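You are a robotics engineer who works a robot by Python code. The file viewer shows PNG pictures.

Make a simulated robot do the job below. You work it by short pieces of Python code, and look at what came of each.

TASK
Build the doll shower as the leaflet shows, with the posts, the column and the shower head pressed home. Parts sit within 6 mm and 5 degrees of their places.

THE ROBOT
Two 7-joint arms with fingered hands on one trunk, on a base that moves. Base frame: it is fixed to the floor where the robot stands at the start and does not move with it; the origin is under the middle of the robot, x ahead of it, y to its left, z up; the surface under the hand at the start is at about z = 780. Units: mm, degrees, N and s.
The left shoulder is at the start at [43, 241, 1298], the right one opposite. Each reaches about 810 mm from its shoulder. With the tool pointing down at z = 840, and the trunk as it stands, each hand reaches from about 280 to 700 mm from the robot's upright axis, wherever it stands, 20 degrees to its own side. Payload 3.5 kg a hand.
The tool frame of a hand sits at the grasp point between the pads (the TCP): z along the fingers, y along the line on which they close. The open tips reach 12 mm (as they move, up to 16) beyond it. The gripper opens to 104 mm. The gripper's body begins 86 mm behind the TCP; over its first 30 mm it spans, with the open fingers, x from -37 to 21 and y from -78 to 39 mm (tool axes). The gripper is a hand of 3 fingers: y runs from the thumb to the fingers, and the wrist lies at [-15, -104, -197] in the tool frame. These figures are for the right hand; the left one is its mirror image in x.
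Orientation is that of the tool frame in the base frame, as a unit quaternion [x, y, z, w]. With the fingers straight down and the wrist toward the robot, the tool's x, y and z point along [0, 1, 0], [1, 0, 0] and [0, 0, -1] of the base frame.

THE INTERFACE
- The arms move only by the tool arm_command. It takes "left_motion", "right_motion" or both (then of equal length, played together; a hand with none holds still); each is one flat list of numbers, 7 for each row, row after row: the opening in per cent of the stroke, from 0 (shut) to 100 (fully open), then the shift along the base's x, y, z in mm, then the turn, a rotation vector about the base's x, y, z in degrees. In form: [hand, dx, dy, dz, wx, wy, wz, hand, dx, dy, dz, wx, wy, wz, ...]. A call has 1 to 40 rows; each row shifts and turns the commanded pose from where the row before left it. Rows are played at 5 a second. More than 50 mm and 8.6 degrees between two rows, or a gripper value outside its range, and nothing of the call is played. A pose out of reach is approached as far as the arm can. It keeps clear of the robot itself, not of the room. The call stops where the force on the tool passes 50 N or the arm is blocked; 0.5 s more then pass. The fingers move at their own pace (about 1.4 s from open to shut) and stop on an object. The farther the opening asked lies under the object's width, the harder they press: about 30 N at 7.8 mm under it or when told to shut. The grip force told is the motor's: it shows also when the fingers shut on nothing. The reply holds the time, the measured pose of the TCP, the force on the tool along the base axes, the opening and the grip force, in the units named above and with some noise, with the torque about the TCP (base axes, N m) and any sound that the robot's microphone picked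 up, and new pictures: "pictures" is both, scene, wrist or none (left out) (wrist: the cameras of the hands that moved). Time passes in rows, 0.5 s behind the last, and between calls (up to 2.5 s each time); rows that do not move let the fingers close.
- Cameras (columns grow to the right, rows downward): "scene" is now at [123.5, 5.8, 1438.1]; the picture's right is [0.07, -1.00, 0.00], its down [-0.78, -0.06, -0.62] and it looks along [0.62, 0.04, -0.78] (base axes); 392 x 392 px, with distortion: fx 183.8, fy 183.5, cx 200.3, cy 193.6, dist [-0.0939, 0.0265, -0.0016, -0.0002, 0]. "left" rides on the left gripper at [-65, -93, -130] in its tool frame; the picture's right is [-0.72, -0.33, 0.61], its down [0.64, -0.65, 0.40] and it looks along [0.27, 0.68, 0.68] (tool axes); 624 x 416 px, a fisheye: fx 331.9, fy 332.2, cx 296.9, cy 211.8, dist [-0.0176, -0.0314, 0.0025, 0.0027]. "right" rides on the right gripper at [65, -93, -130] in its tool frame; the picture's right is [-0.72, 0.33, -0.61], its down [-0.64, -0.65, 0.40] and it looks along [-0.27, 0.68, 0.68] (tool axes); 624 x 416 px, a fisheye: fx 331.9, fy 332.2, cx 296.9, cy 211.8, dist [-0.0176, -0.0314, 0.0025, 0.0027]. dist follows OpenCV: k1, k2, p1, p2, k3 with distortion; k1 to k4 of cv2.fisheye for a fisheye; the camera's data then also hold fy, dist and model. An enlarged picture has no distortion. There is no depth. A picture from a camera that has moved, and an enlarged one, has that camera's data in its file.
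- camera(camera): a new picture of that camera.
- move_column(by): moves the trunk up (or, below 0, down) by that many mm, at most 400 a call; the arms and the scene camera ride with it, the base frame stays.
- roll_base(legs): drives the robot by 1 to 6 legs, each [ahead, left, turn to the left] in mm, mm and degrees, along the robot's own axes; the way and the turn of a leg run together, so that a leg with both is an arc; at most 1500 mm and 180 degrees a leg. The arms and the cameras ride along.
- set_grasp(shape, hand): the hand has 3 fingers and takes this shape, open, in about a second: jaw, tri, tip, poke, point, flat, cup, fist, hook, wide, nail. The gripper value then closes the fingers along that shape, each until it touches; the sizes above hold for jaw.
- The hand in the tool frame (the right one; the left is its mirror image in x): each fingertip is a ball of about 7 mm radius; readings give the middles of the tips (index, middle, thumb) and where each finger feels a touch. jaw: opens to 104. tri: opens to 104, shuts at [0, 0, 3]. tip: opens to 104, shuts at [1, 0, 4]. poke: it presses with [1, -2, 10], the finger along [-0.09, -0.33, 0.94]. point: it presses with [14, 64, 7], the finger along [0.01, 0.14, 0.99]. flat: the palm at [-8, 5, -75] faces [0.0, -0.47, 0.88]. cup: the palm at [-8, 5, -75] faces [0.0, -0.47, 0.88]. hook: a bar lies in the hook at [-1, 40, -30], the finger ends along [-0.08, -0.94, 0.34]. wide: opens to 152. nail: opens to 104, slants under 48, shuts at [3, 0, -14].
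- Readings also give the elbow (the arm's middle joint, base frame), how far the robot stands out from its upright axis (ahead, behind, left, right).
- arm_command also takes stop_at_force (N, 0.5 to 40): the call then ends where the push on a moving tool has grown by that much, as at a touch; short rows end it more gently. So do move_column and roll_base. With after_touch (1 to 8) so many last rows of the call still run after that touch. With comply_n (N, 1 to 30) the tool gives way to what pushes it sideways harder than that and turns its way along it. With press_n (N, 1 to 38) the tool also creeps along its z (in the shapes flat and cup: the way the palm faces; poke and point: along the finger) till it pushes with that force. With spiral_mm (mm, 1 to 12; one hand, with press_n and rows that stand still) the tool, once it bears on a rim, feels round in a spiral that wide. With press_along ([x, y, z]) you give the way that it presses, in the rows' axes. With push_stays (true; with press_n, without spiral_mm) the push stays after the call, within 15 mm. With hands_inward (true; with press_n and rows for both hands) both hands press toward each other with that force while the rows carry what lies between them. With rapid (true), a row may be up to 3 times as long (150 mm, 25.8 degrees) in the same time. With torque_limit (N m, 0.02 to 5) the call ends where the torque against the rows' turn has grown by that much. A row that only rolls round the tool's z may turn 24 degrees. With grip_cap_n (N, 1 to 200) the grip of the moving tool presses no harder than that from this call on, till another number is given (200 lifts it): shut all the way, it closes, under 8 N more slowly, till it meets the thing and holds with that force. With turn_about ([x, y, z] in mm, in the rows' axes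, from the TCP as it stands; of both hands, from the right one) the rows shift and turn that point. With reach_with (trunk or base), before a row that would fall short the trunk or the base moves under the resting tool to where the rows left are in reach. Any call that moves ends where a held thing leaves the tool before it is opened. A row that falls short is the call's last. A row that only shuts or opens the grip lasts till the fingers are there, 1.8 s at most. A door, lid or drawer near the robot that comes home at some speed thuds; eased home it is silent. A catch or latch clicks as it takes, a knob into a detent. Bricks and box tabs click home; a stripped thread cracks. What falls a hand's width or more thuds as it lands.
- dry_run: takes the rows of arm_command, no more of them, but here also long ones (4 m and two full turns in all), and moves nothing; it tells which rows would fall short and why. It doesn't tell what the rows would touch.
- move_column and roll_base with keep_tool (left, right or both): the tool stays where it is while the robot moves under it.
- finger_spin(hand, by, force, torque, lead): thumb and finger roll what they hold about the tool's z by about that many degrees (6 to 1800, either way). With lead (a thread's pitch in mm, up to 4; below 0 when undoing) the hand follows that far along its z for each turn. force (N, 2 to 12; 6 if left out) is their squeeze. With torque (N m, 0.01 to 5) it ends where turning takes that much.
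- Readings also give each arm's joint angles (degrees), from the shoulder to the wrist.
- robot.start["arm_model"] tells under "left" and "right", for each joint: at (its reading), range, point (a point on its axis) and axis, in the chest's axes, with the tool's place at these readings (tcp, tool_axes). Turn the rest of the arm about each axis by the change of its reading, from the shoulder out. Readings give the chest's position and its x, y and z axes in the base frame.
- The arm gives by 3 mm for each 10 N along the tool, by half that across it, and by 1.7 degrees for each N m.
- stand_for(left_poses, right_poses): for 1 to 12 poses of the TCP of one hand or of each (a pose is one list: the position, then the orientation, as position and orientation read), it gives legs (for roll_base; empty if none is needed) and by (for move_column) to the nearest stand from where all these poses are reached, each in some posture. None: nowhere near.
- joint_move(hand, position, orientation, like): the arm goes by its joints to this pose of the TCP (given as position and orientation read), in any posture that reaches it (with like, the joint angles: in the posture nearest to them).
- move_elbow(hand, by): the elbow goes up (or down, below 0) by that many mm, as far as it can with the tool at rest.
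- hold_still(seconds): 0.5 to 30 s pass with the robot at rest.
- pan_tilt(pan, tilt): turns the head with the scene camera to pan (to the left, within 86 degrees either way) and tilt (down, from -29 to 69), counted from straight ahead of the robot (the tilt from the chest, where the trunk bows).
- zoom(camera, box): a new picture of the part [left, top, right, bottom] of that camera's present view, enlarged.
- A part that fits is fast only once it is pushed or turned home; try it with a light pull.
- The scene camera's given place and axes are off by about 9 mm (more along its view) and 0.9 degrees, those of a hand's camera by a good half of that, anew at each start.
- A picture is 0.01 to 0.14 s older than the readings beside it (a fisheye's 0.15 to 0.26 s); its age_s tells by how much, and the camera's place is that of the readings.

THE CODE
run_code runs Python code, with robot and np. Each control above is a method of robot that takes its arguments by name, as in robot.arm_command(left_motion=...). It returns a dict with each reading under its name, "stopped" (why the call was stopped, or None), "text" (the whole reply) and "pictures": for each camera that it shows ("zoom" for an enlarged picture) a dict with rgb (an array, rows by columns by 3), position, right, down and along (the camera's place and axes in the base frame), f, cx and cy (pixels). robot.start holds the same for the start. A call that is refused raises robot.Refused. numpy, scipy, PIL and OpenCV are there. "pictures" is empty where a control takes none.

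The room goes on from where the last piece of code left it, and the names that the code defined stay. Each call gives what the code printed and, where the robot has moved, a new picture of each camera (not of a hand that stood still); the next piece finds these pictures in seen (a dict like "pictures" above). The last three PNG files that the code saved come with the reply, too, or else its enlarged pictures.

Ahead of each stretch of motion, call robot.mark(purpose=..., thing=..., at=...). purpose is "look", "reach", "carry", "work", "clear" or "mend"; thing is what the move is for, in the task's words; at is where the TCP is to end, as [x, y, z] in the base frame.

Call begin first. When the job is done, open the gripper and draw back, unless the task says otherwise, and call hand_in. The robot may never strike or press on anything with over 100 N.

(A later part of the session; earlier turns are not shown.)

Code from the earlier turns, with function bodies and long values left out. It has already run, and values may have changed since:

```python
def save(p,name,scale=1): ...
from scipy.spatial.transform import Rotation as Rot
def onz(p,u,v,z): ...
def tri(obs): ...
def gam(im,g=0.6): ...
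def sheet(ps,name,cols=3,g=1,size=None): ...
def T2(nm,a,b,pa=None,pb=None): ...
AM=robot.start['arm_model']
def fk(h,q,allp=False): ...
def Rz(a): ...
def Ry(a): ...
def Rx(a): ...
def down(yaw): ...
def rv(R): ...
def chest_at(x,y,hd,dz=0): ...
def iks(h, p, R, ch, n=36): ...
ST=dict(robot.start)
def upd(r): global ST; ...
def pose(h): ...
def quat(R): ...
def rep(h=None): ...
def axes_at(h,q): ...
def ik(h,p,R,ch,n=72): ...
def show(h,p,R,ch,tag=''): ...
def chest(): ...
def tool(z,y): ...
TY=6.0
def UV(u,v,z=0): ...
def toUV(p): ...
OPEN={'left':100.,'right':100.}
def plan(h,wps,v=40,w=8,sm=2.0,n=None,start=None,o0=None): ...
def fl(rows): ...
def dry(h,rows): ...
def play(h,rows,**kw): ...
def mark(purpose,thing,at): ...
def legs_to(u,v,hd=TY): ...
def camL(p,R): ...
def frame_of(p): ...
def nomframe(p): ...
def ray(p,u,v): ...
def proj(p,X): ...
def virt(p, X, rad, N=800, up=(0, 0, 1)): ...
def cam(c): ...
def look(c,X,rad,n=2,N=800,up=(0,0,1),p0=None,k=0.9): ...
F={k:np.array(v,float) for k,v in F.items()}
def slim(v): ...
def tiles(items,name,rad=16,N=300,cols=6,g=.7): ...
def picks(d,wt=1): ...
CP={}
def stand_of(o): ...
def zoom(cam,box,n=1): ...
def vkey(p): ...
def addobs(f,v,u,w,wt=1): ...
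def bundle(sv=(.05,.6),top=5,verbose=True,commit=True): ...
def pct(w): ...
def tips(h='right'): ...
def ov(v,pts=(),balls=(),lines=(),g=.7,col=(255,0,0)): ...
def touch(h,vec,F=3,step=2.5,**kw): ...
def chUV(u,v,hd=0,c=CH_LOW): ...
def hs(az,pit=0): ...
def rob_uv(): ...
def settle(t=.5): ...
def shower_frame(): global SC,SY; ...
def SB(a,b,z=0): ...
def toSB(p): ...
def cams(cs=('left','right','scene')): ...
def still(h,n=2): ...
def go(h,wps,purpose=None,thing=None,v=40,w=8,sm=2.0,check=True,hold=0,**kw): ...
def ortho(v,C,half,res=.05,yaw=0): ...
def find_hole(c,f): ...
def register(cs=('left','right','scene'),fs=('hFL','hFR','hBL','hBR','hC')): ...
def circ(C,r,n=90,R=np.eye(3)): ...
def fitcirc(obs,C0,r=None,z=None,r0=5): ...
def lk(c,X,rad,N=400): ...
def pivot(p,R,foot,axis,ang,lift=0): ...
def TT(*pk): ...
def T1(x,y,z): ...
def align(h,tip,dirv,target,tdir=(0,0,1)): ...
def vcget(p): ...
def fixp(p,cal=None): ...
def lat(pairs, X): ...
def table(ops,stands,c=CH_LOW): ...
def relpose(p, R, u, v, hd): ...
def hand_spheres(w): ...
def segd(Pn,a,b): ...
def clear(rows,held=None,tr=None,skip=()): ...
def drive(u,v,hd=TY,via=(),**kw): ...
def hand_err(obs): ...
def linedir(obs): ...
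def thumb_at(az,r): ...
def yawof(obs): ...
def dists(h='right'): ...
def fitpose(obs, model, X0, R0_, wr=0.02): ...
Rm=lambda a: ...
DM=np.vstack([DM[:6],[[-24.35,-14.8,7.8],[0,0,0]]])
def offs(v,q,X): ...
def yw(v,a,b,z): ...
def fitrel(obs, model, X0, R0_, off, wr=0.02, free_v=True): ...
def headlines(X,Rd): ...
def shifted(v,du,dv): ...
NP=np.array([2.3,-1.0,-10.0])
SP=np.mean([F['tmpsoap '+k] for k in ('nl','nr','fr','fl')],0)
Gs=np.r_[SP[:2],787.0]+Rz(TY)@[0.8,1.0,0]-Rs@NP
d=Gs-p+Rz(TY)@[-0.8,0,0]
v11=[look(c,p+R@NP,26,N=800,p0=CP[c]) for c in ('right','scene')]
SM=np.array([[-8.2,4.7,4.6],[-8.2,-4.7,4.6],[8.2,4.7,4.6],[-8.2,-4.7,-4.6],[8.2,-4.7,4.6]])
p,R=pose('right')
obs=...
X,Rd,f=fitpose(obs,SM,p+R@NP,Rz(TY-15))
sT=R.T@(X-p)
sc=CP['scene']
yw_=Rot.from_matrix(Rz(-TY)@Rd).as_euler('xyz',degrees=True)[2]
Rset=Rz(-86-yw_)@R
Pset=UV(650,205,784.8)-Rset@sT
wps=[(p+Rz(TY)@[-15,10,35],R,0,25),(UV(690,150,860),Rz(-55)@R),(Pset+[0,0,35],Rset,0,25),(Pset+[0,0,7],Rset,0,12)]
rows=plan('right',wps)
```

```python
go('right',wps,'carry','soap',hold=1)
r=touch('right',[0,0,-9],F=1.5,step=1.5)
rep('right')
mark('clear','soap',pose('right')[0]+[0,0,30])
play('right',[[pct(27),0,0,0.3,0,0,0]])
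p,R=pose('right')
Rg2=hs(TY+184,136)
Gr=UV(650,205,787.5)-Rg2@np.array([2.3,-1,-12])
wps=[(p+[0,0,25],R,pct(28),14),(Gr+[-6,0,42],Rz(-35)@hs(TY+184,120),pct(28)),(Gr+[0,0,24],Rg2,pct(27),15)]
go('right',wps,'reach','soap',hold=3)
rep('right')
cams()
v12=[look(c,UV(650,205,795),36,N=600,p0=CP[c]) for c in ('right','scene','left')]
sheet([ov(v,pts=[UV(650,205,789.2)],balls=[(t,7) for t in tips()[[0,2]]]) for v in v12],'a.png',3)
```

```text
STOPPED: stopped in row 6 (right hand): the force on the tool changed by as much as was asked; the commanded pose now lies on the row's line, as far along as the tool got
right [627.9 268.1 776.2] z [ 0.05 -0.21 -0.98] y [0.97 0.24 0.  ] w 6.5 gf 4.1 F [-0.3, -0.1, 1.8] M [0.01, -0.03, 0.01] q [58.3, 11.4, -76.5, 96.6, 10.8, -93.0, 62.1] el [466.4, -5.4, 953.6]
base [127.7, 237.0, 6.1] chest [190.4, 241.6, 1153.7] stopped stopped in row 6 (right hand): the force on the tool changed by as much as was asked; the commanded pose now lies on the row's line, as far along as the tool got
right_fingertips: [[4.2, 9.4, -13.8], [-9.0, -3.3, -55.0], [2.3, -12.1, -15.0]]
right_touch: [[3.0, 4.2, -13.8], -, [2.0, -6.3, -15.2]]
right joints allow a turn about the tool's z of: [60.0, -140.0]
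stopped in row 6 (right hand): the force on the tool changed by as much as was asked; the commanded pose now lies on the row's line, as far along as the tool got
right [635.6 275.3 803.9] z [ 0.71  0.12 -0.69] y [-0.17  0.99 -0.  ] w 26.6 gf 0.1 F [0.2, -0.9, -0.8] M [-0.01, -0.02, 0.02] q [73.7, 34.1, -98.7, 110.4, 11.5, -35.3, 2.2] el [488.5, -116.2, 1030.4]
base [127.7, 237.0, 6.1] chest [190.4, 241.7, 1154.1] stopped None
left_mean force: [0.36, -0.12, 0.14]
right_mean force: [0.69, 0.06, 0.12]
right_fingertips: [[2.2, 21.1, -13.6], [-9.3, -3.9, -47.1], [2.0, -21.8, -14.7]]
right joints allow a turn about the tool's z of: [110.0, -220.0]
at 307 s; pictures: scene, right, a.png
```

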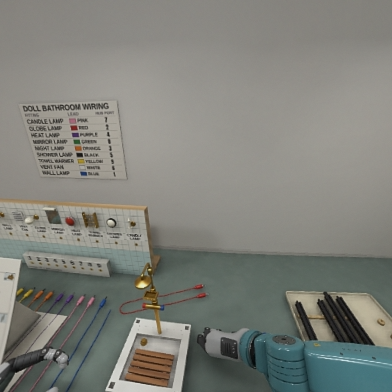

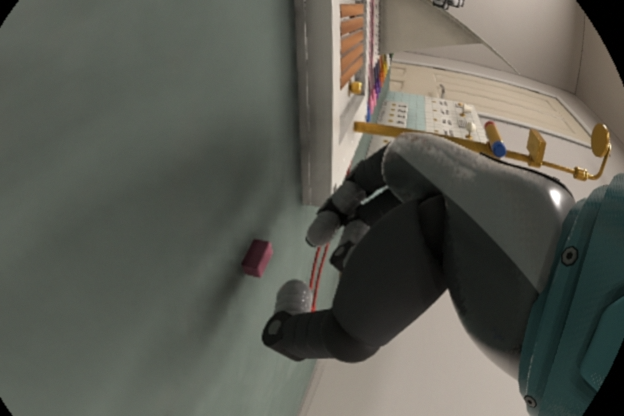

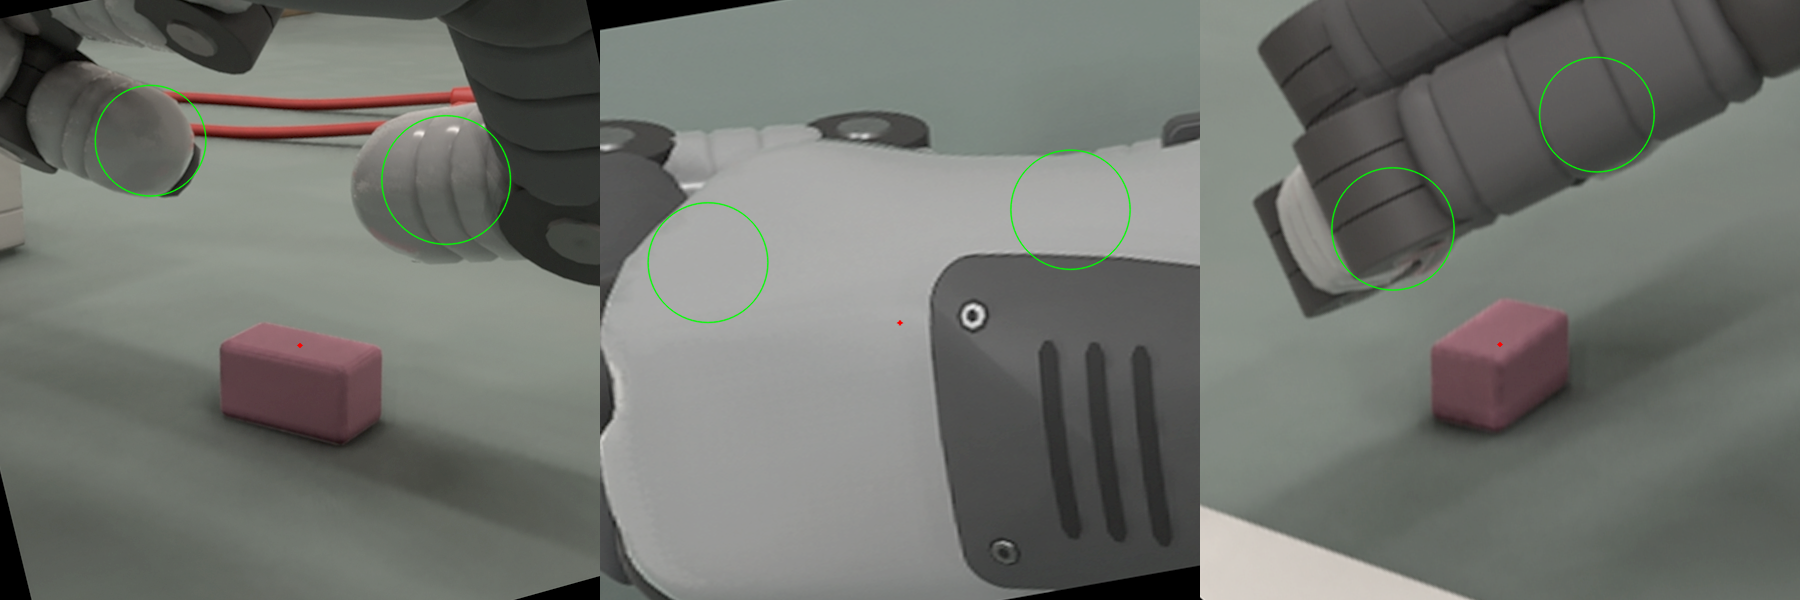

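```python
SM2=np.array([[-4.7,8.2,4.6],[-4.7,-8.2,4.6],[4.7,-8.2,4.6],[4.7,8.2,4.6],[-4.7,-8.2,-4.6],[-4.7,8.2,-4.6]])
obs=[(v12[0],*q,i) for i,q in enumerate([(220,346),(347,368),(382,348),(265,322),(345,445),(221,415)])]+[(v12[2],*q,i) for q,i in [((231,347),3),((298,362),0),((368,314),1),((305,298),2),((298,432),5)]]
X,Rd,f=fitpose(obs,SM2,UV(650,205,784.6),Rz(TY));e=Rot.from_matrix(Rz(-TY)@Rd).as_euler('xyz',degrees=True);print(toUV(X),e,np.round(f))
p,R=pose('right');print([toUV(t) for t in tips()])
Rg2=hs(TY+180+e[2],136)
Gr=np.r_[X[:2],787.6]-Rg2@np.array([2.2,-1.0,-13.6])
go('right',[(Gr+[0,0,10],Rg2,pct(26),10),(Gr+[0,0,5],Rg2,pct(26),6)],'reach','soap',hold=1,sm=1)
r=touch('right',[0,0,-8],F=2,step=1.5)
rep('right')
cams(('right','left'))
v12=[look(c,X+[0,0,5],30,N=700,p0=CP[c]) for c in ('right','left')]
sheet([ov(v,pts=[X+[0,0,4.6]]) for v in v12],'a.png',2)
```

```text
[650.1  204.26 785.33] [ 0.24 -0.44  7.09] [ 7. -7. -4. -2.  1. -6.  4. -5. -2. -6.  7. -6.  4.  4.  5.  5.  2.  8. -2.  8.  4.  6.  0. -0.  0.]
[array([648.26, 227.73, 811.67]), array([633.72, 201.88, 843.29]), array([650.32, 184.87, 812.75])]
STOPPED: stopped in row 6 (right hand): the force on the tool changed by as much as was asked; the commanded pose now lies on the row's line, as far along as the tool got
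right [636.2 274.6 779.9] z [ 0.7   0.16 -0.69] y [-0.23  0.97  0.  ] w 26.7 gf 0.1 F [-1.7, -0.5, 1.2] M [0.0, -0.03, 0.0] q [72.1, 34.1, -100.1, 105.9, 10.6, -28.0, 0.1] el [480.3, -114.2, 1021.5]
base [127.7, 237.0, 6.1] chest [190.3, 241.6, 1154.1] stopped stopped in row 6 (right hand): the force on the tool changed by as much as was asked; the commanded pose now lies on the row's line, as far along as the tool got
right_fingertips: [[2.2, 21.1, -13.6], [-9.3, -3.9, -47.1], [2.0, -21.8, -14.7]]
right_touch: [-, -, [7.4, -15.9, -8.1]]
right joints allow a turn about the tool's z of: [90.0, -50.0]
stopped in row 6 (right hand): the force on the tool changed by as much as was asked; the commanded pose now lies on the row's line, as far along as the tool got
at 310 s; pictures: scene, right, a.png
```

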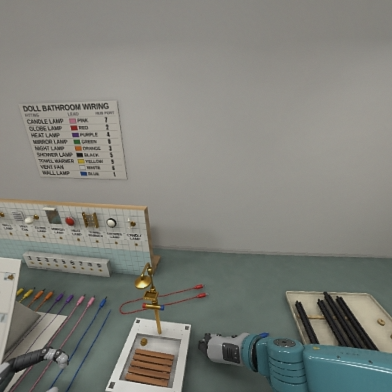

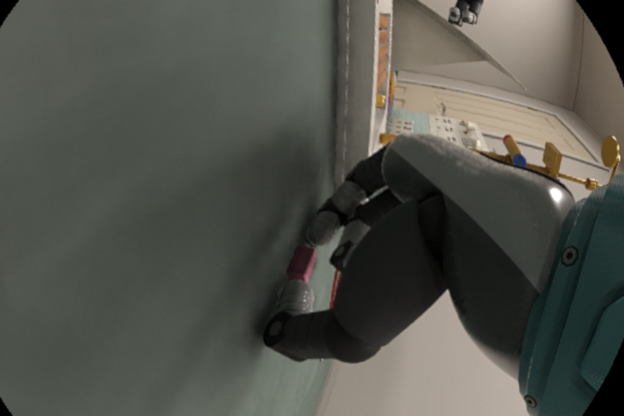

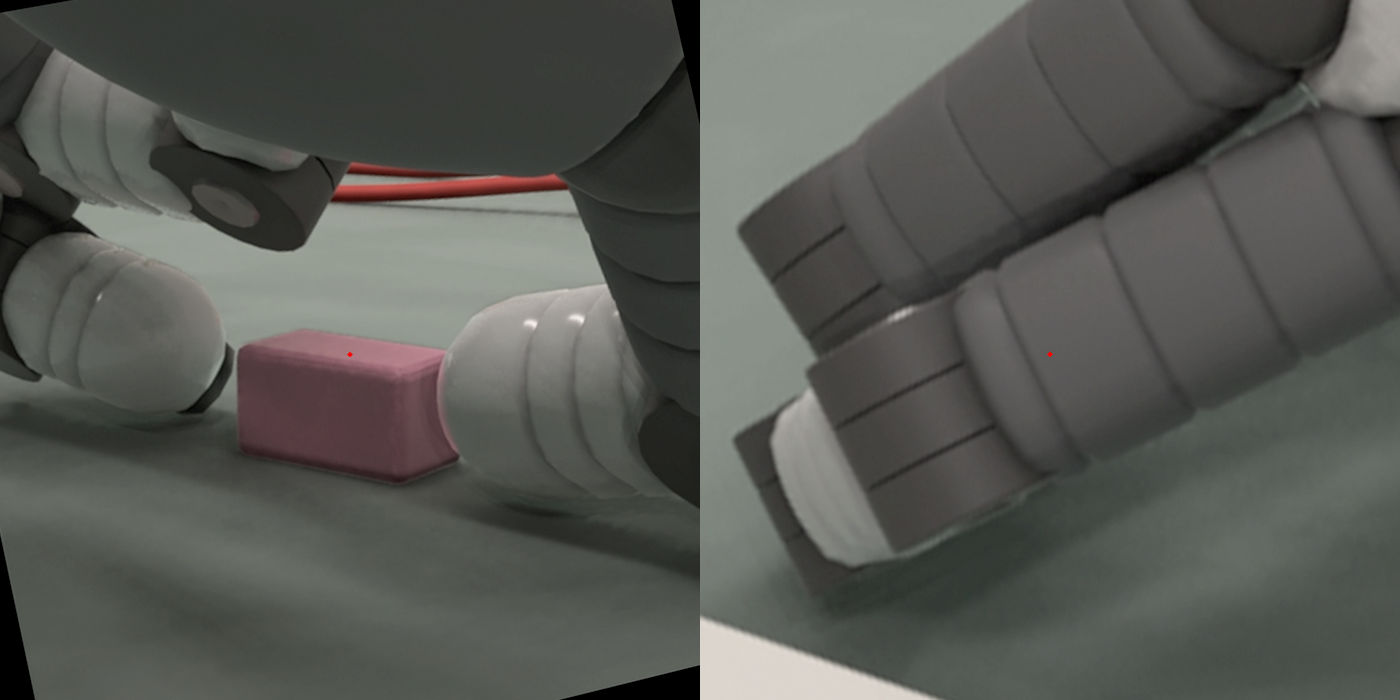

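```python
mark('reach','soap',pose('right')[0])
r=play('right',[[0,0,0,0,0,0,0]]*2,press_n=1.5,press_along=[0,0,-1],grip_cap_n=5)
rep('right')
p,R=pose('right');sT=R.T@(np.r_[X[:2],784.8]-p);RsT=R.T@Rz(TY+e[2]);print(sT)
mark('carry','soap',p+[0,0,20])
play('right',[[0,0,0,4,0,0,0]]+[[0,0,0,8,0,0,0]]*2+[[0]*7]*1)
print(ST['right_touch'],ST['right_grip_width'])
Rq=hs(SY+180-1,156)
Pq=SB(35.5-32,0.5,186)-Rq@sT
wps=[(p+Rz(TY)@[-15,0,70],R,0,30),(SB(-20,-70,170)-Rq@sT,hs(SY+180,152)),(Pq+Rz(SY)@[-14,-8,2],Rq,0,25),(Pq,Rq,0,10)]
rows=plan('right',wps);print(len(rows),dists())
if ST['right_grip_width']>9:
    go('right',wps,'carry','soap',hold=2)
rep('right')
cams()
v13=[look(c,SB(12,0,205),60,N=600,p0=CP[c]) for c in ('right','scene','left')]
sheet(v13,'a.png',3,g=.7)
```

```text
right [636.3 274.4 779.9] z [ 0.7   0.17 -0.69] y [-0.23  0.97  0.  ] w 14.7 gf 3.6 F [0.9, -1.0, 1.5] M [0.03, 0.04, 0.0] q [72.0, 34.1, -100.0, 105.9, 10.6, -28.0, 0.1] el [480.3, -114.2, 1021.5]
base [127.7, 237.0, 6.1] chest [190.3, 241.6, 1154.1] stopped None
left_mean force: [0.11, 0.19, 0.03]
right_mean force: [-0.26, 0.21, 1.28]
right_fingertips: [[3.6, 14.4, -13.5], [-8.9, -4.1, -50.8], [1.9, -15.8, -14.2]]
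right_touch: [[3.6, 8.4, -11.6], -, [2.9, -10.5, -15.6]]
right joints allow a turn about the tool's z of: [90.0, -50.0]
[  4.49  -0.68 -11.74]
[[3.1, 8.0, -13.4], None, [2.1, -9.4, -15.5]] 14.0
13 [379. 365. 345. 326. 310. 300. 298. 307. 324. 341. 353. 359. 361.]
right [570.9 432.4 988.5] z [ 0.91  0.07 -0.41] y [-0.07  1.    0.01] w 13.9 gf 2.4 F [-0.2, -0.5, -0.7] M [0.03, 0.01, 0.02] q [83.5, 0.7, -92.0, 115.0, 4.5, -78.8, 6.1] el [521.7, 59.8, 1064.5]
base [127.7, 237.0, 6.1] chest [190.2, 242.3, 1154.1] stopped None
left_mean force: [0.05, -0.04, 0.03]
right_mean force: [-0.05, -0.47, -0.42]
right_fingertips: [[2.4, 13.2, -15.3], [-8.7, -4.4, -53.3], [1.9, -15.8, -14.2]]
right_touch: [[3.6, 8.0, -12.5], -, [2.7, -10.1, -15.1]]
right joints allow a turn about the tool's z of: [100.0, -90.0]
at 316 s; pictures: scene, right, a.png
```

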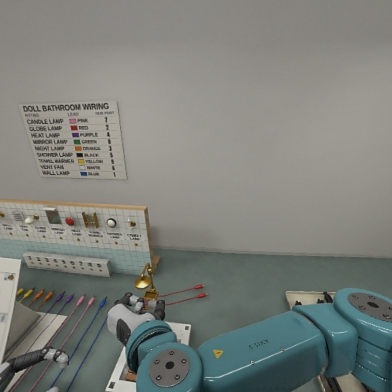

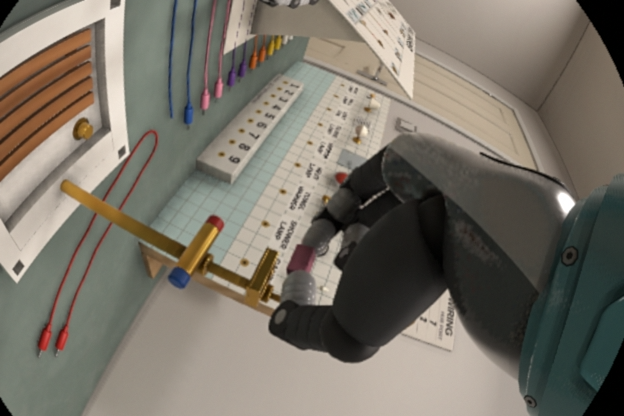

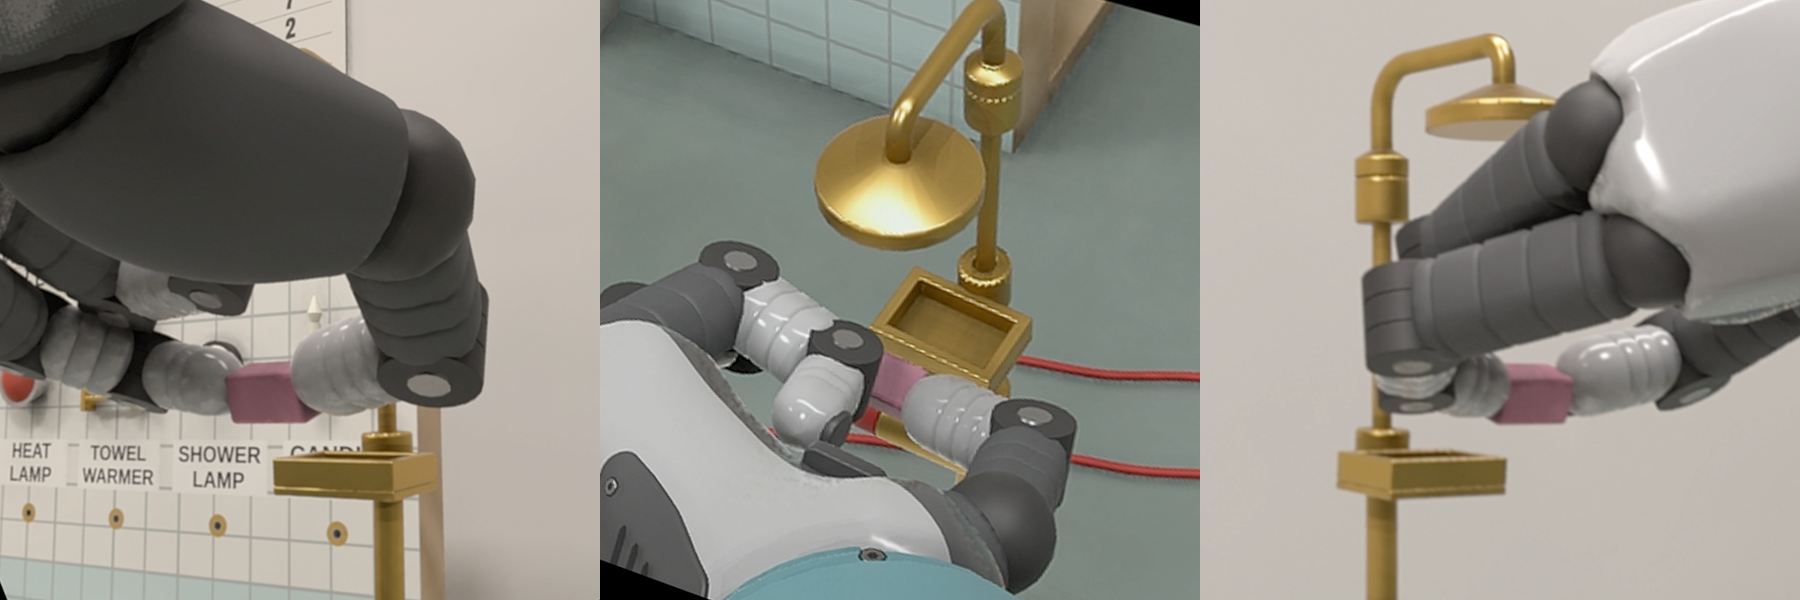

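```python
v14=[look(c,SB(20,0,178),30,N=640,p0=CP[c]) for c in ('right','scene','left')]
p,R=pose('right')
dl=[SB(50,0,166)+Rz(SY)@m for m in DM[:5]]
sheet([ov(v,pts=dl+[p+R@sT+R@RsT@m for m in SM2]) for v in v14],'a.png',3)
```

```text
at 316 s; pictures: a.png
```

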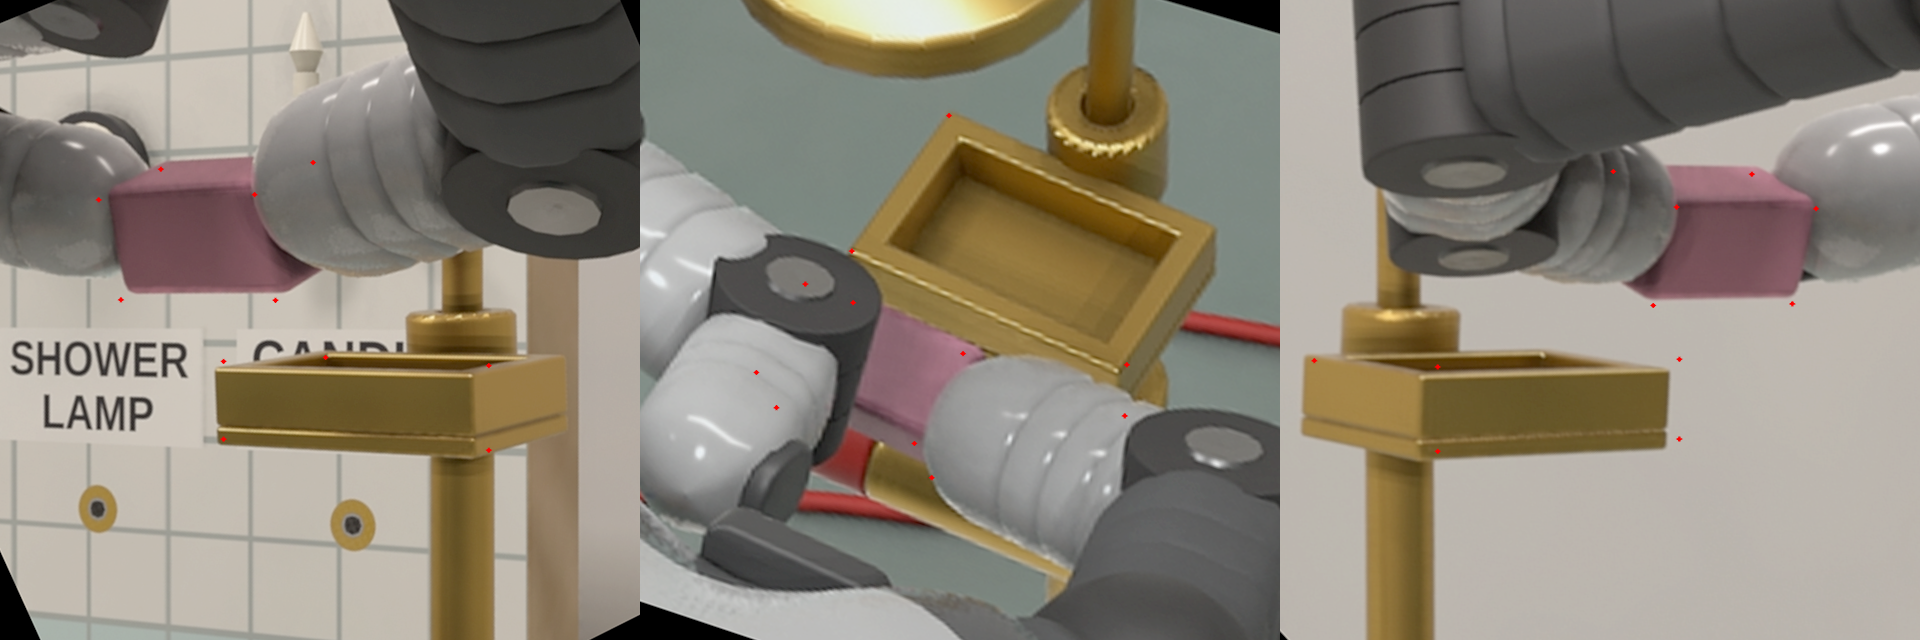

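```python
DM=np.vstack([DM[:8],[[-4.65,-14.8,7.8]]])
obs=[(v14[0],*q,i) for q,i in [((217,368),0),((473,374),1),((218,444),4),((474,459),3),((565,355),8)]]+[(v14[1],*q,i) for q,i in [((311,114),2),((214,249),0),((481,367),1),((575,228),8)]]+[(v14[2],*q,i) for q,i in [((24,357),2),((141,375),0),((388,368),1),((141,460),4),((386,447),3)]]
XD,RD,f=fitpose(obs,DM,SB(50,0,166),Rz(SY));print('dish',toSB(XD),Rot.from_matrix(Rz(-SY)@RD).as_euler('xyz',degrees=True),np.round(f))
obs=[(v14[0],*q,i) for q,i in [((110,190),0),((163,160),3),((130,292),5),((285,290),4)]]+[(v14[2],*q,i) for q,i in [((532,203),1),((470,167),2),((514,295),4),((374,297),5)]]+[(v14[1],343,350,2)]
SM3=SM2*[4.45/4.7,7.9/8.2,4.35/4.6]
XS,RS,f=fitpose(obs,SM3,p+R@sT,R@RsT);es=Rot.from_matrix(Rz(-SY)@RS).as_euler('xyz',degrees=True);print('soap',toSB(XS),es,np.round(f))
print([toSB(t) for t in tips()])
cav=[toSB(onz(v14[1],*q,(XD+RD@DM[0])[2])) for q in [(320,139),(541,234),(474,350),(250,246)]];print(cav)
```

```text
dish [ 50.57   0.25 166.29] [ 0.06 -2.62 -2.05] [ 1.  1.  3.  0.  2.  2.  4. -1.  5.  5. -3. -6. -9. -3. -7.  0. -1. -4.  2.  2.  1.  0.  4. -0. -1. -1.  4.  0.  0. -0. -0.]
soap [  4.65   0.22 186.36] [  1.11 -20.55   0.7 ] [  3.   3.   6.   3.   2.  -5.   1.  -0.   2.   1.   1.   4.  -5.  -1.   6.  -4. -14.  -1.   0.  -0.   0.]
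[array([  2.07,  14.86, 189.15]), array([-28.48,  -2.39, 214.57]), array([  2.77, -14.15, 188.95])]
[array([ 43.76,  12.67, 172.99]), array([ 43.07, -11.87, 172.99]), array([ 27.22, -12.71, 172.99]), array([ 28.5 ,  12.14, 172.99])]
at 316 s; pictures: none, as the robot has not moved
```

```python
p,R=pose('right');sT=R.T@(XS-p);RsT=R.T@RS
Rq=Rz(SY)@Rz(-1.5)@Rx(-1.0)@Rz(-SY)@R
T=lambda a,b,z:SB(a,b,z)-Rq@sT
mark('carry','soap',T(34,0,178.3))
rows=plan('right',[(T(20,0,183),Rq,0,8),(T(34,0,181.8),Rq,0,6),(T(34,0,179.6),Rq,0,3)],sm=1)
r=play('right',np.vstack([rows,[[0]*7]*2]),stop_at_force=2)
rep('right')
cams()
v14=[look(c,SB(35,0,176),26,N=640,p0=CP[c]) for c in ('right','scene','left')]
sheet([ov(v) for v in v14],'a.png',3)
v13=[look(c,SB(5,0,225),50,N=600,p0=CP[c]) for c in ('scene','left')]
sheet(v13,'b.png',2,g=.7)
```

```text
right [600.6 434.6 981.1] z [ 0.91  0.04 -0.4 ] y [-0.05  1.   -0.01] w 14.0 gf 3.0 F [-0.2, 1.0, 0.1] M [-0.01, 0.0, -0.03] q [83.7, 1.3, -91.5, 110.0, 5.3, -74.7, 4.7] el [521.5, 56.9, 1066.0]
base [127.7, 237.0, 6.1] chest [190.2, 242.3, 1154.1] stopped None
left_mean force: [0.02, -0.29, -0.16]
right_mean force: [0.31, -0.21, 0.17]
right_fingertips: [[2.4, 13.2, -15.3], [-8.7, -4.4, -53.3], [2.2, -16.2, -14.5]]
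right_touch: [[2.4, 7.4, -14.1], -, [4.3, -10.0, -14.5]]
right joints allow a turn about the tool's z of: [100.0, -90.0]
at 318 s; pictures: scene, right, a.png, b.png
```

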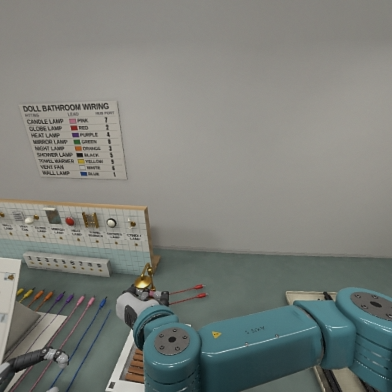

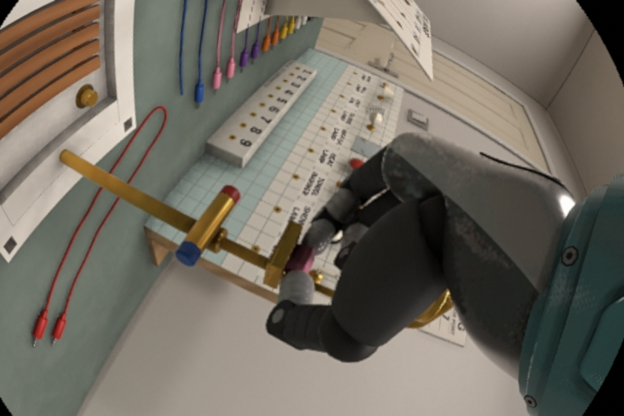

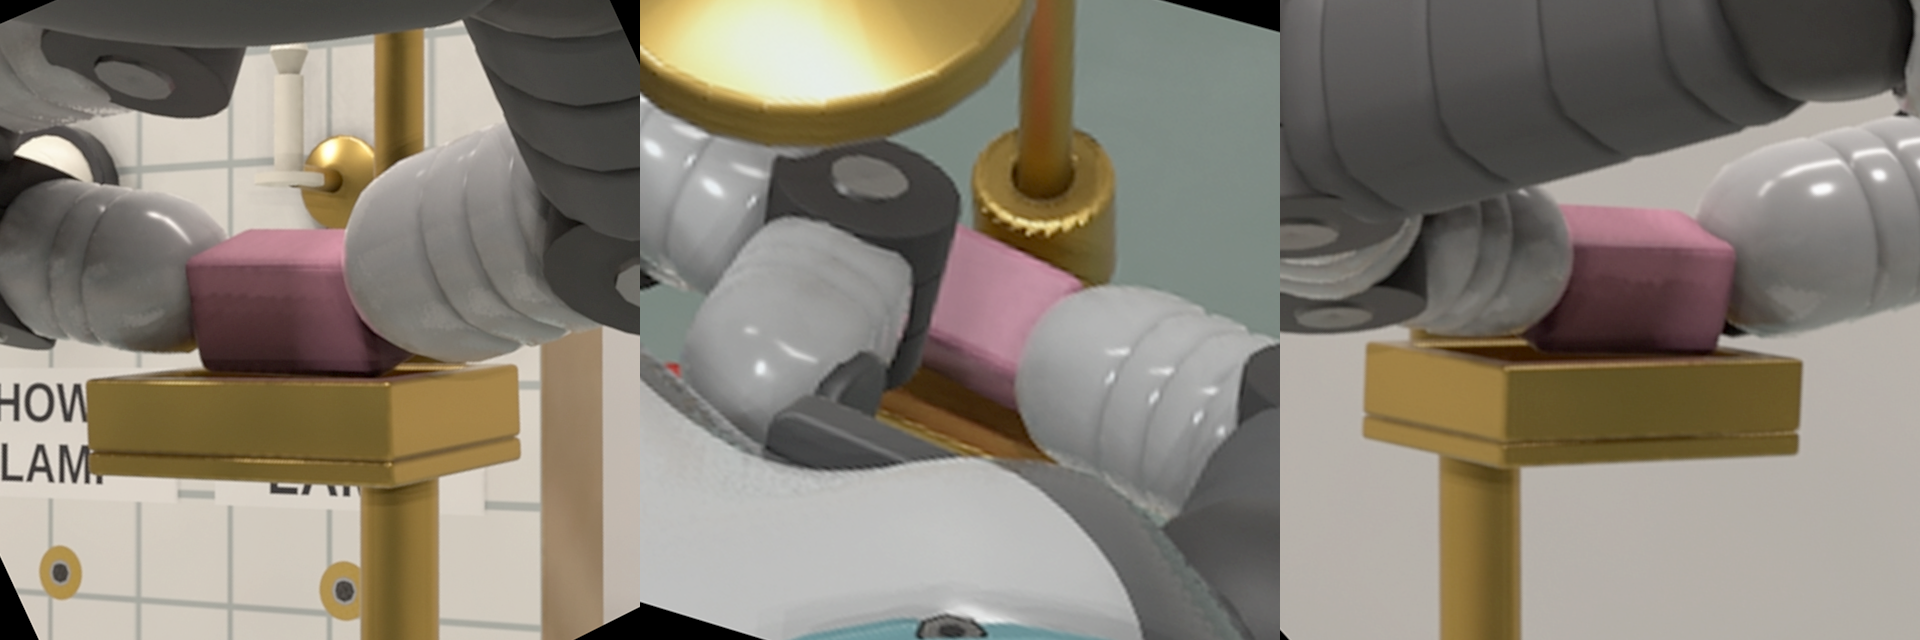

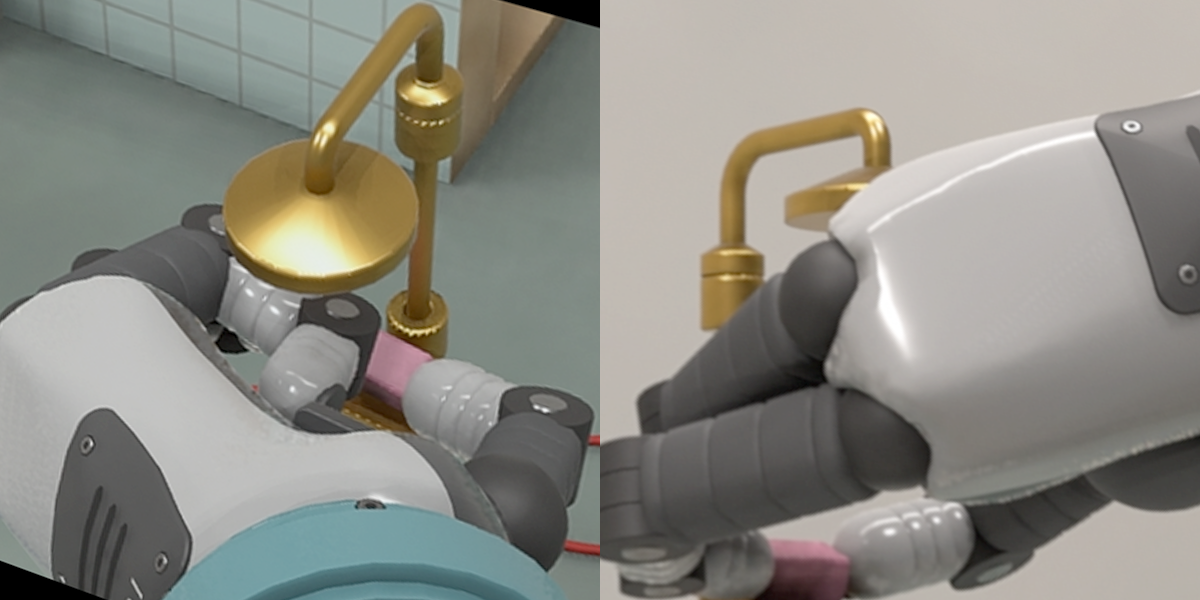

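```python
p,R=pose('right')
play('right',[[0,0,0,-0.9,0,0,0]]+[[0]*7])
mark('clear','soap',p+Rz(SY)@[-70,-40,5])
play('right',[[pct(26),0,0,0,0,0,0]]*2)
go('right',[(p+Rz(SY)@[-18,0,2],R,pct(28),9),(p+Rz(SY)@[-48,-4,3],R,pct(30),22),(p+Rz(SY)@[-60,-90,0],hs(SY+170,135),pct(34),40)],'clear','soap',hold=1,sm=1.5)
rep('right')
cams()
v14=[look(c,SB(35,0,174),26,N=640,p0=CP[c]) for c in ('right','scene','left')]
sheet([ov(v) for v in v14],'a.png',3)
```

```text
right [547.3 339.6 980.7] z [ 0.7  -0.07 -0.71] y [ 0.09  1.   -0.01] w 32.8 gf 0.0 F [-0.3, 0.4, 0.6] M [-0.02, 0.01, 0.01] q [79.3, 11.2, -78.5, 129.1, 24.8, -91.1, 9.7] el [520.4, 2.6, 1049.9]
base [127.7, 237.0, 6.1] chest [190.1, 242.4, 1154.5] stopped None
right_fingertips: [[1.6, 23.5, -12.8], [-9.1, -3.7, -48.4], [2.5, -25.2, -15.1]]
right joints allow a turn about the tool's z of: [30.0, -150.0]
at 322 s; pictures: scene, right, a.png
```

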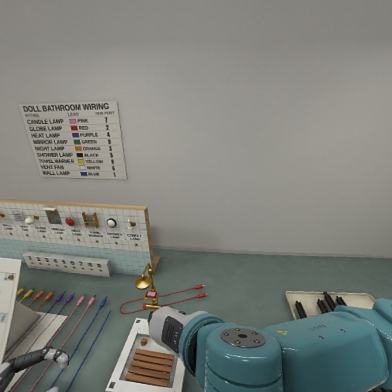

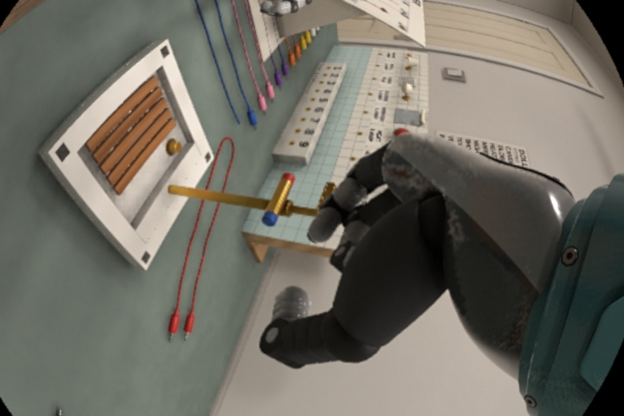

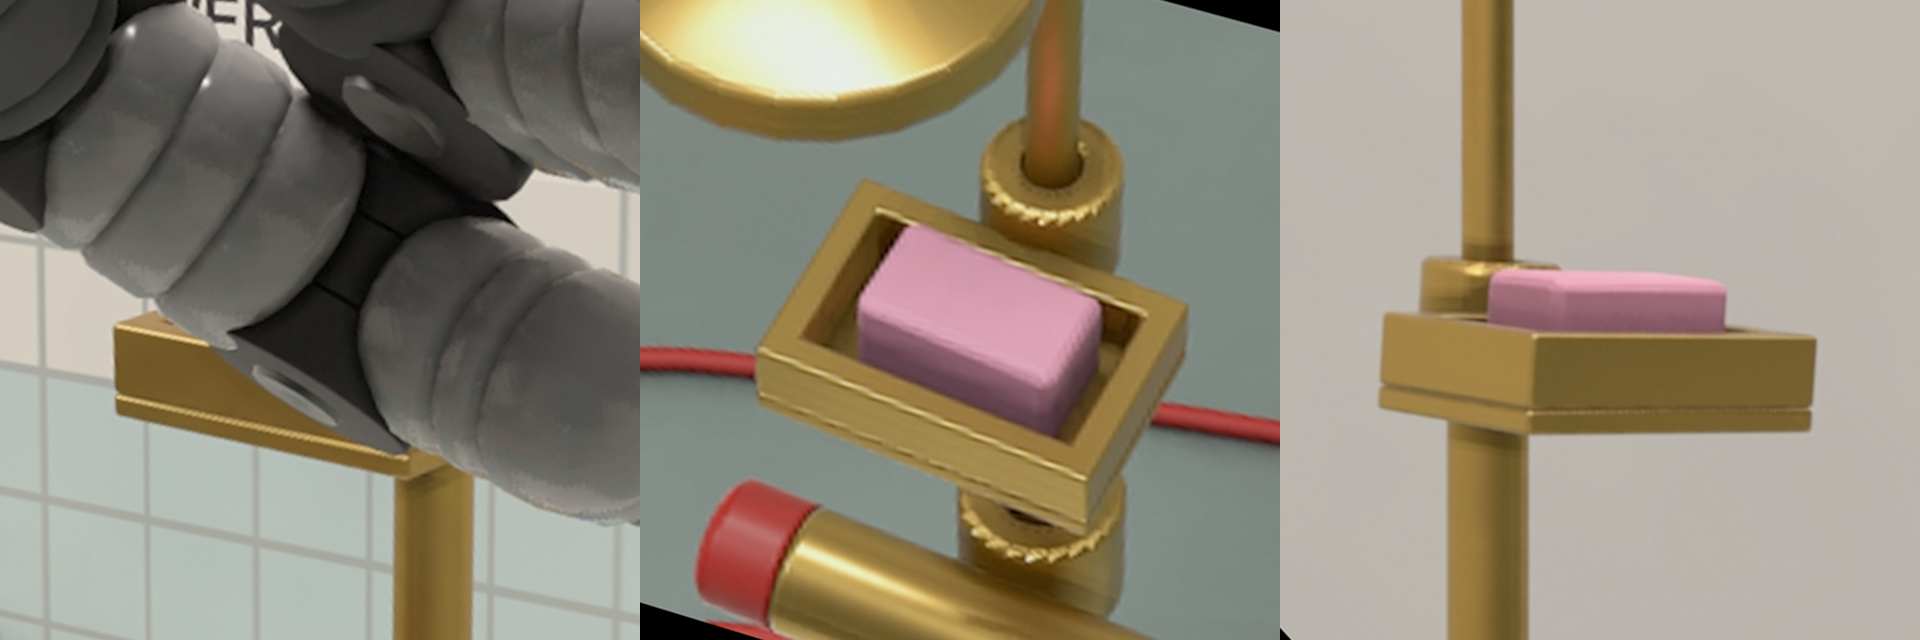

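```python
DM=np.vstack([DM[:9],[[-4.65,14.8,0]]])
obs=[(v14[1],*q,i) for q,i in [((223,180),2),((117,349),0),((447,476),1),((548,305),8),((118,400),4),((448,530),3)]]+[(v14[2],*q,i) for q,i in [((106,312),2),((255,337),0),((537,337),1),((100,406),9),((251,434),4),((531,430),3)]]
XD,RD,f=fitpose(obs,DM,SB(50,0,166),Rz(SY));print('dish',toSB(XD),Rot.from_matrix(Rz(-SY)@RD).as_euler('xyz',degrees=True),np.round(f))
obs=[(v14[1],*q,i) for q,i in [((270,221),3),((217,305),0),((405,388),1),((463,297),2)]]+[(v14[2],*q,i) for q,i in [((208,270),3),((277,280),0),((447,282),1)]]
XS,RS,f=fitpose(obs,SM3,SB(35.5,0,172),Rz(SY));print('soap',toSB(XS),Rot.from_matrix(Rz(-SY)@RS).as_euler('xyz',degrees=True),np.round(f))
v15=[look(c,SB(35,0,190),80,N=800,p0=CP[c]) for c in ('scene','left')]
ims=[ov(v,lines=headlines(SB(50,0,222.8),Rz(SY))[:4]+[np.array([SB(50,0,232.4),SB(50,0,0)]),np.array([SB(39,-26,127),SB(39,26,127)])]) for v in v15]
sheet(ims,'a.png',2)
```

```text
dish [ 50.52  -0.37 166.51] [ 1.88 -3.24  1.15] [ 0. -6. -1. -2.  0.  1.  1. -6.  0.  3. -3.  2.  0.  2.  2. -2.  2.  0.  0.  3.  0.  1.  2.  2.  0. -0.  0.]
soap [ 35.64  -1.25 172.86] [ 2.53 -4.87 -1.56] [  7.  -0.   8.  -5.  -7. -12. -14.  -1.  13.   1.   8.   3.  -6.   6.   0.  -0.  -0.]
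at 322 s; pictures: a.png
```

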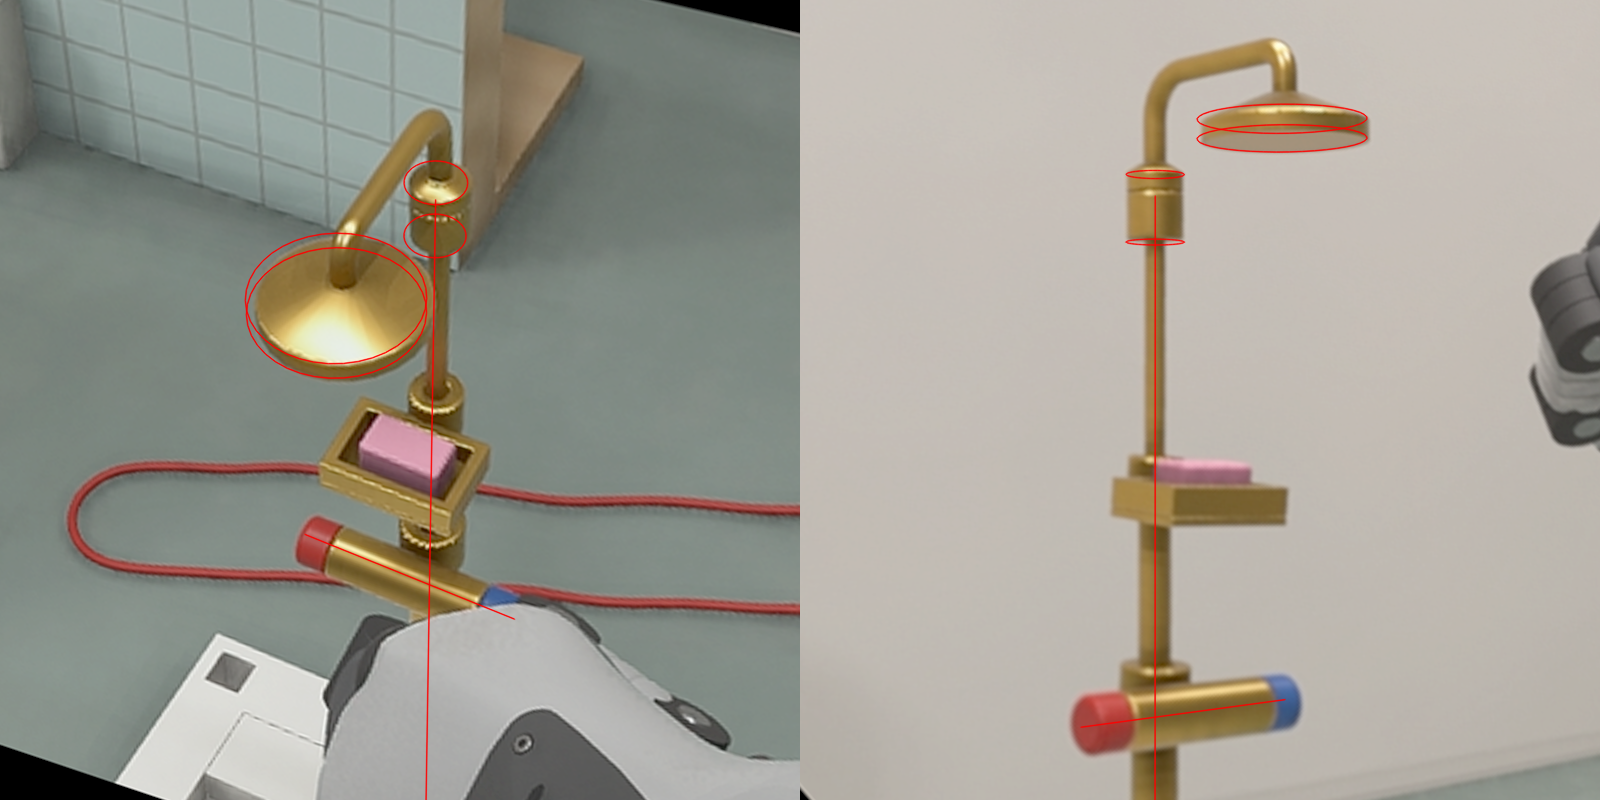

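```python
H={'BL':toUV(SB(72,72,0)),'BR':toUV(SB(72,-72,0)),'FL':toUV(SB(-72,72,0)),'FR':toUV(SB(-72,-72,0))};print(H)
zg=803.5+185
ops={}
for k,h in H.items():
    P=np.r_[h[:2],zg]
    ops[k+' A0']=(P,hs(0,0));ops[k+' A90']=(P,hs(90,0));ops[k+' B0']=(P,hs(180,180))
ops['p1 L']=(np.array([672,-50,802.]),down(-90));ops['p1 R']=(np.array([672,-50,802.]),down(90))
ops['p2 L']=(np.array([681,-126,802.]),down(-90));ops['p2 R']=(np.array([681,-126,802.]),down(90))
ops['p3 L']=(np.array([620,-162,802.]),down(-90));ops['p3 R']=(np.array([620,-162,802.]),down(90))
ops['p4 L']=(np.array([695,-195,802.]),down(-90));ops['p4 R']=(np.array([695,-195,802.]),down(90))
table(ops,[(152,222,0),(100,330,0),(60,260,0),(40,330,0),(20,450,0),(60,560,0),(60,560,-20)])
print(AM['right']['range'])
```

```text
{'BL': array([669.42, 439.94, 803.45]), 'BR': array([666.86, 295.96, 803.45]), 'FL': array([525.44, 442.49, 803.45]), 'FR': array([522.89, 298.51, 803.45])}
             (152, 222, 0)   (100, 330, 0)   (60, 260, 0)    (40, 330, 0)    (20, 450, 0)    (60, 560, 0)    (60, 560, -20) 
BL A0              none            none            none            none      528/ 6/-108/-145 435/17/ -82/ 155 511/ 8/-104/-163 
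BL A90       455/26/ -20/ 141 447/41/ -11/ 113 508/30/ -15/-139 499/40/ -12/-114 495/47/ -21/ -72 463/53/ -36/  22 542/31/ -41/   4 
BL B0        450/14/ -62/  -4 406/35/ -55/   1 478/20/ -47/   4 451/33/ -44/   5 416/44/ -39/  24 359/29/ -39/  38 441/45/ -16/  18 
BR A0              none      457/13/-100/ 159 531/ 0/-102/ 172 497/ 8/ -91/ 164 448/17/ -75/ 155 379/25/ -62/ 145 459/17/ -98/-141 
BR A90       389/36/ -15/ 128 417/44/ -18/-104 461/55/ -15/-109 473/51/ -22/  24 503/50/ -47/  15 505/51/ -63/  14 574/29/ -64/  -6 
BR B0        346/25/ -76/  25 336/23/ -59/  32 396/38/ -53/  23 389/36/ -44/  29 394/38/ -29/  48 379/34/ -55/-136 453/47/ -14/ 105 
FL A0              none            none            none            none      441/10/-105/ 155 341/22/ -91/ 148 403/16/ -99/ 155 
FL A90       367/28/ -40/ 143 333/22/ -30/ 147 398/33/ -27/ 135 378/34/ -21/ 134 364/30/ -30/-130 336/23/ -64/  36 409/42/ -20/  23 
FL B0        396/ 9/ -72/ -26 322/20/ -94/  18 395/20/ -69/ -13 353/27/ -79/  15 296/14/ -79/  35 235/ 0/ -51/-125 310/17/ -56/  39 
FR A0              none      386/13/-102/ 149 459/ 3/-110/ 156 412/12/-103/ 152 342/24/ -88/ 148 266/ 7/ -52/ 140 336/23/ -75/ 148 
FR A90       280/10/ -50/  40 293/13/ -59/  40 336/23/ -44/-142 343/25/ -36/-126 376/33/ -65/  33 392/37/ -71/  27 451/50/ -57/  20 
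FR B0        272/ 8/ -30/-116       none      291/12/ -93/  39 270/ 8/ -47/-121 265/ 7/ -53/-126 264/ 6/ -57/-134 325/20/ -66/-136 
p1 L         453/18/ -97/ 153 498/28/ -87/ 134 536/27/ -86/ 132 555/32/ -83/ 120       none            none            none      
p1 R         495/48/ -67/ -78 579/22/ -83/-111       none            none            none            none            none      
p2 L         455/24/ -89/ 146 517/32/ -83/ 123 545/32/ -83/ 123 573/30/ -85/  80       none            none            none      
p2 R         529/41/ -74/ -92       none            none            none            none            none            none      
p3 L         400/21/ -91/ 151 471/30/ -85/ 127 491/29/ -86/ 131 525/34/ -81/ 117       none            none            none      
p3 R         493/43/ -72/ -92       none            none            none            none            none            none      
p4 L         474/28/ -87/ 135 549/38/ -77/ 109 568/36/ -78/ 109       none            none            none            none      
p4 R         571/31/ -84/-110       none            none            none            none            none            none      
[[-66.0, 170.0], [-23.0, 147.0], [-147.0, 147.0], [2.0, 144.0], [-164.0, 164.0], [-115.0, 115.0], [-172.0, 172.0]]
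at 322 s; pictures: none, as the robot has not moved
```

```python
p,R=pose('right')
Rp1=down(TY+90)
go('right',[(UV(625,130,945),hs(TY+175,112),pct(40)),(UV(668,-45,880),Rp1,pct(40),35)],'reach','post')
upd(robot.set_grasp(shape='jaw',hand='right'));OPEN['right']=100
rep('right')
cams(('right','scene'))
print({k:toUV(F[k]) for k in F if k[0] in 'tp' and k[1] in '1234'})
tiles([(UV(480,-50,802),'right'),(UV(480,-50,802),'scene'),(UV(773,-50,802),'right'),(UV(773,-50,802),'scene')],'a.png',rad=22,N=480,cols=4)
```

```text
right [668.7  26.6 880.1] z [ 0.  0. -1.] y [-0.11  0.99  0.  ] w 98.6 gf 0.1 F [-0.1, -0.1, 0.4] M [0.02, 0.02, -0.03] q [71.7, 52.4, -60.9, 82.8, 106.4, -78.0, -67.2] el [443.5, -197.3, 1070.0]
base [127.7, 237.0, 6.1] chest [190.2, 242.3, 1154.0] stopped None
right_fingertips: [[4.9, 55.9, 4.2], [-10.8, 52.1, 5.5], [1.4, -59.2, 1.8]]
{'t1L': array([ 565.24, -459.24,  903.32]), 't1R': array([ 565.78, -593.5 ,  902.49]), 't2L': array([ 599.27, -459.11,  903.97]), 't2R': array([ 600.22, -594.22,  902.06]), 't3L': array([ 632.97, -459.16,  903.9 ]), 't3R': array([ 634.23, -594.09,  902.21]), 't4L': array([ 667.04, -458.91,  904.18]), 't4R': array([ 668.62, -594.42,  901.8 ]), 't1a': array([476.04, -45.71, 803.86]), 't1b': array([475.91, -54.67, 804.24]), 't2a': array([ 485.12, -121.96,  804.37]), 't2b': array([ 485.33, -130.97,  803.94]), 't4a': array([ 499.06, -197.55,  805.3 ]), 't4b': array([ 499.57, -207.15,  803.13]), 'p1tL': array([771.82, -42.75, 806.89]), 'p1tR': array([771.79, -58.11, 806.91]), 'p2tL': array([ 780.93, -118.78,  806.79]), 'p2tR': array([ 781.22, -134.21,  806.47]), 'p3a': array([ 816.63, -157.33,  803.85]), 'p3b': array([ 816.64, -166.82,  803.69]), 'p4tL': array([ 795.12, -193.73,  806.83]), 'p4tR': array([ 795.86, -209.37,  806.04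]), 'p3pin': array([ 512.63, -159.97,  799.01])}
at 326 s; pictures: scene, right, a.png
```

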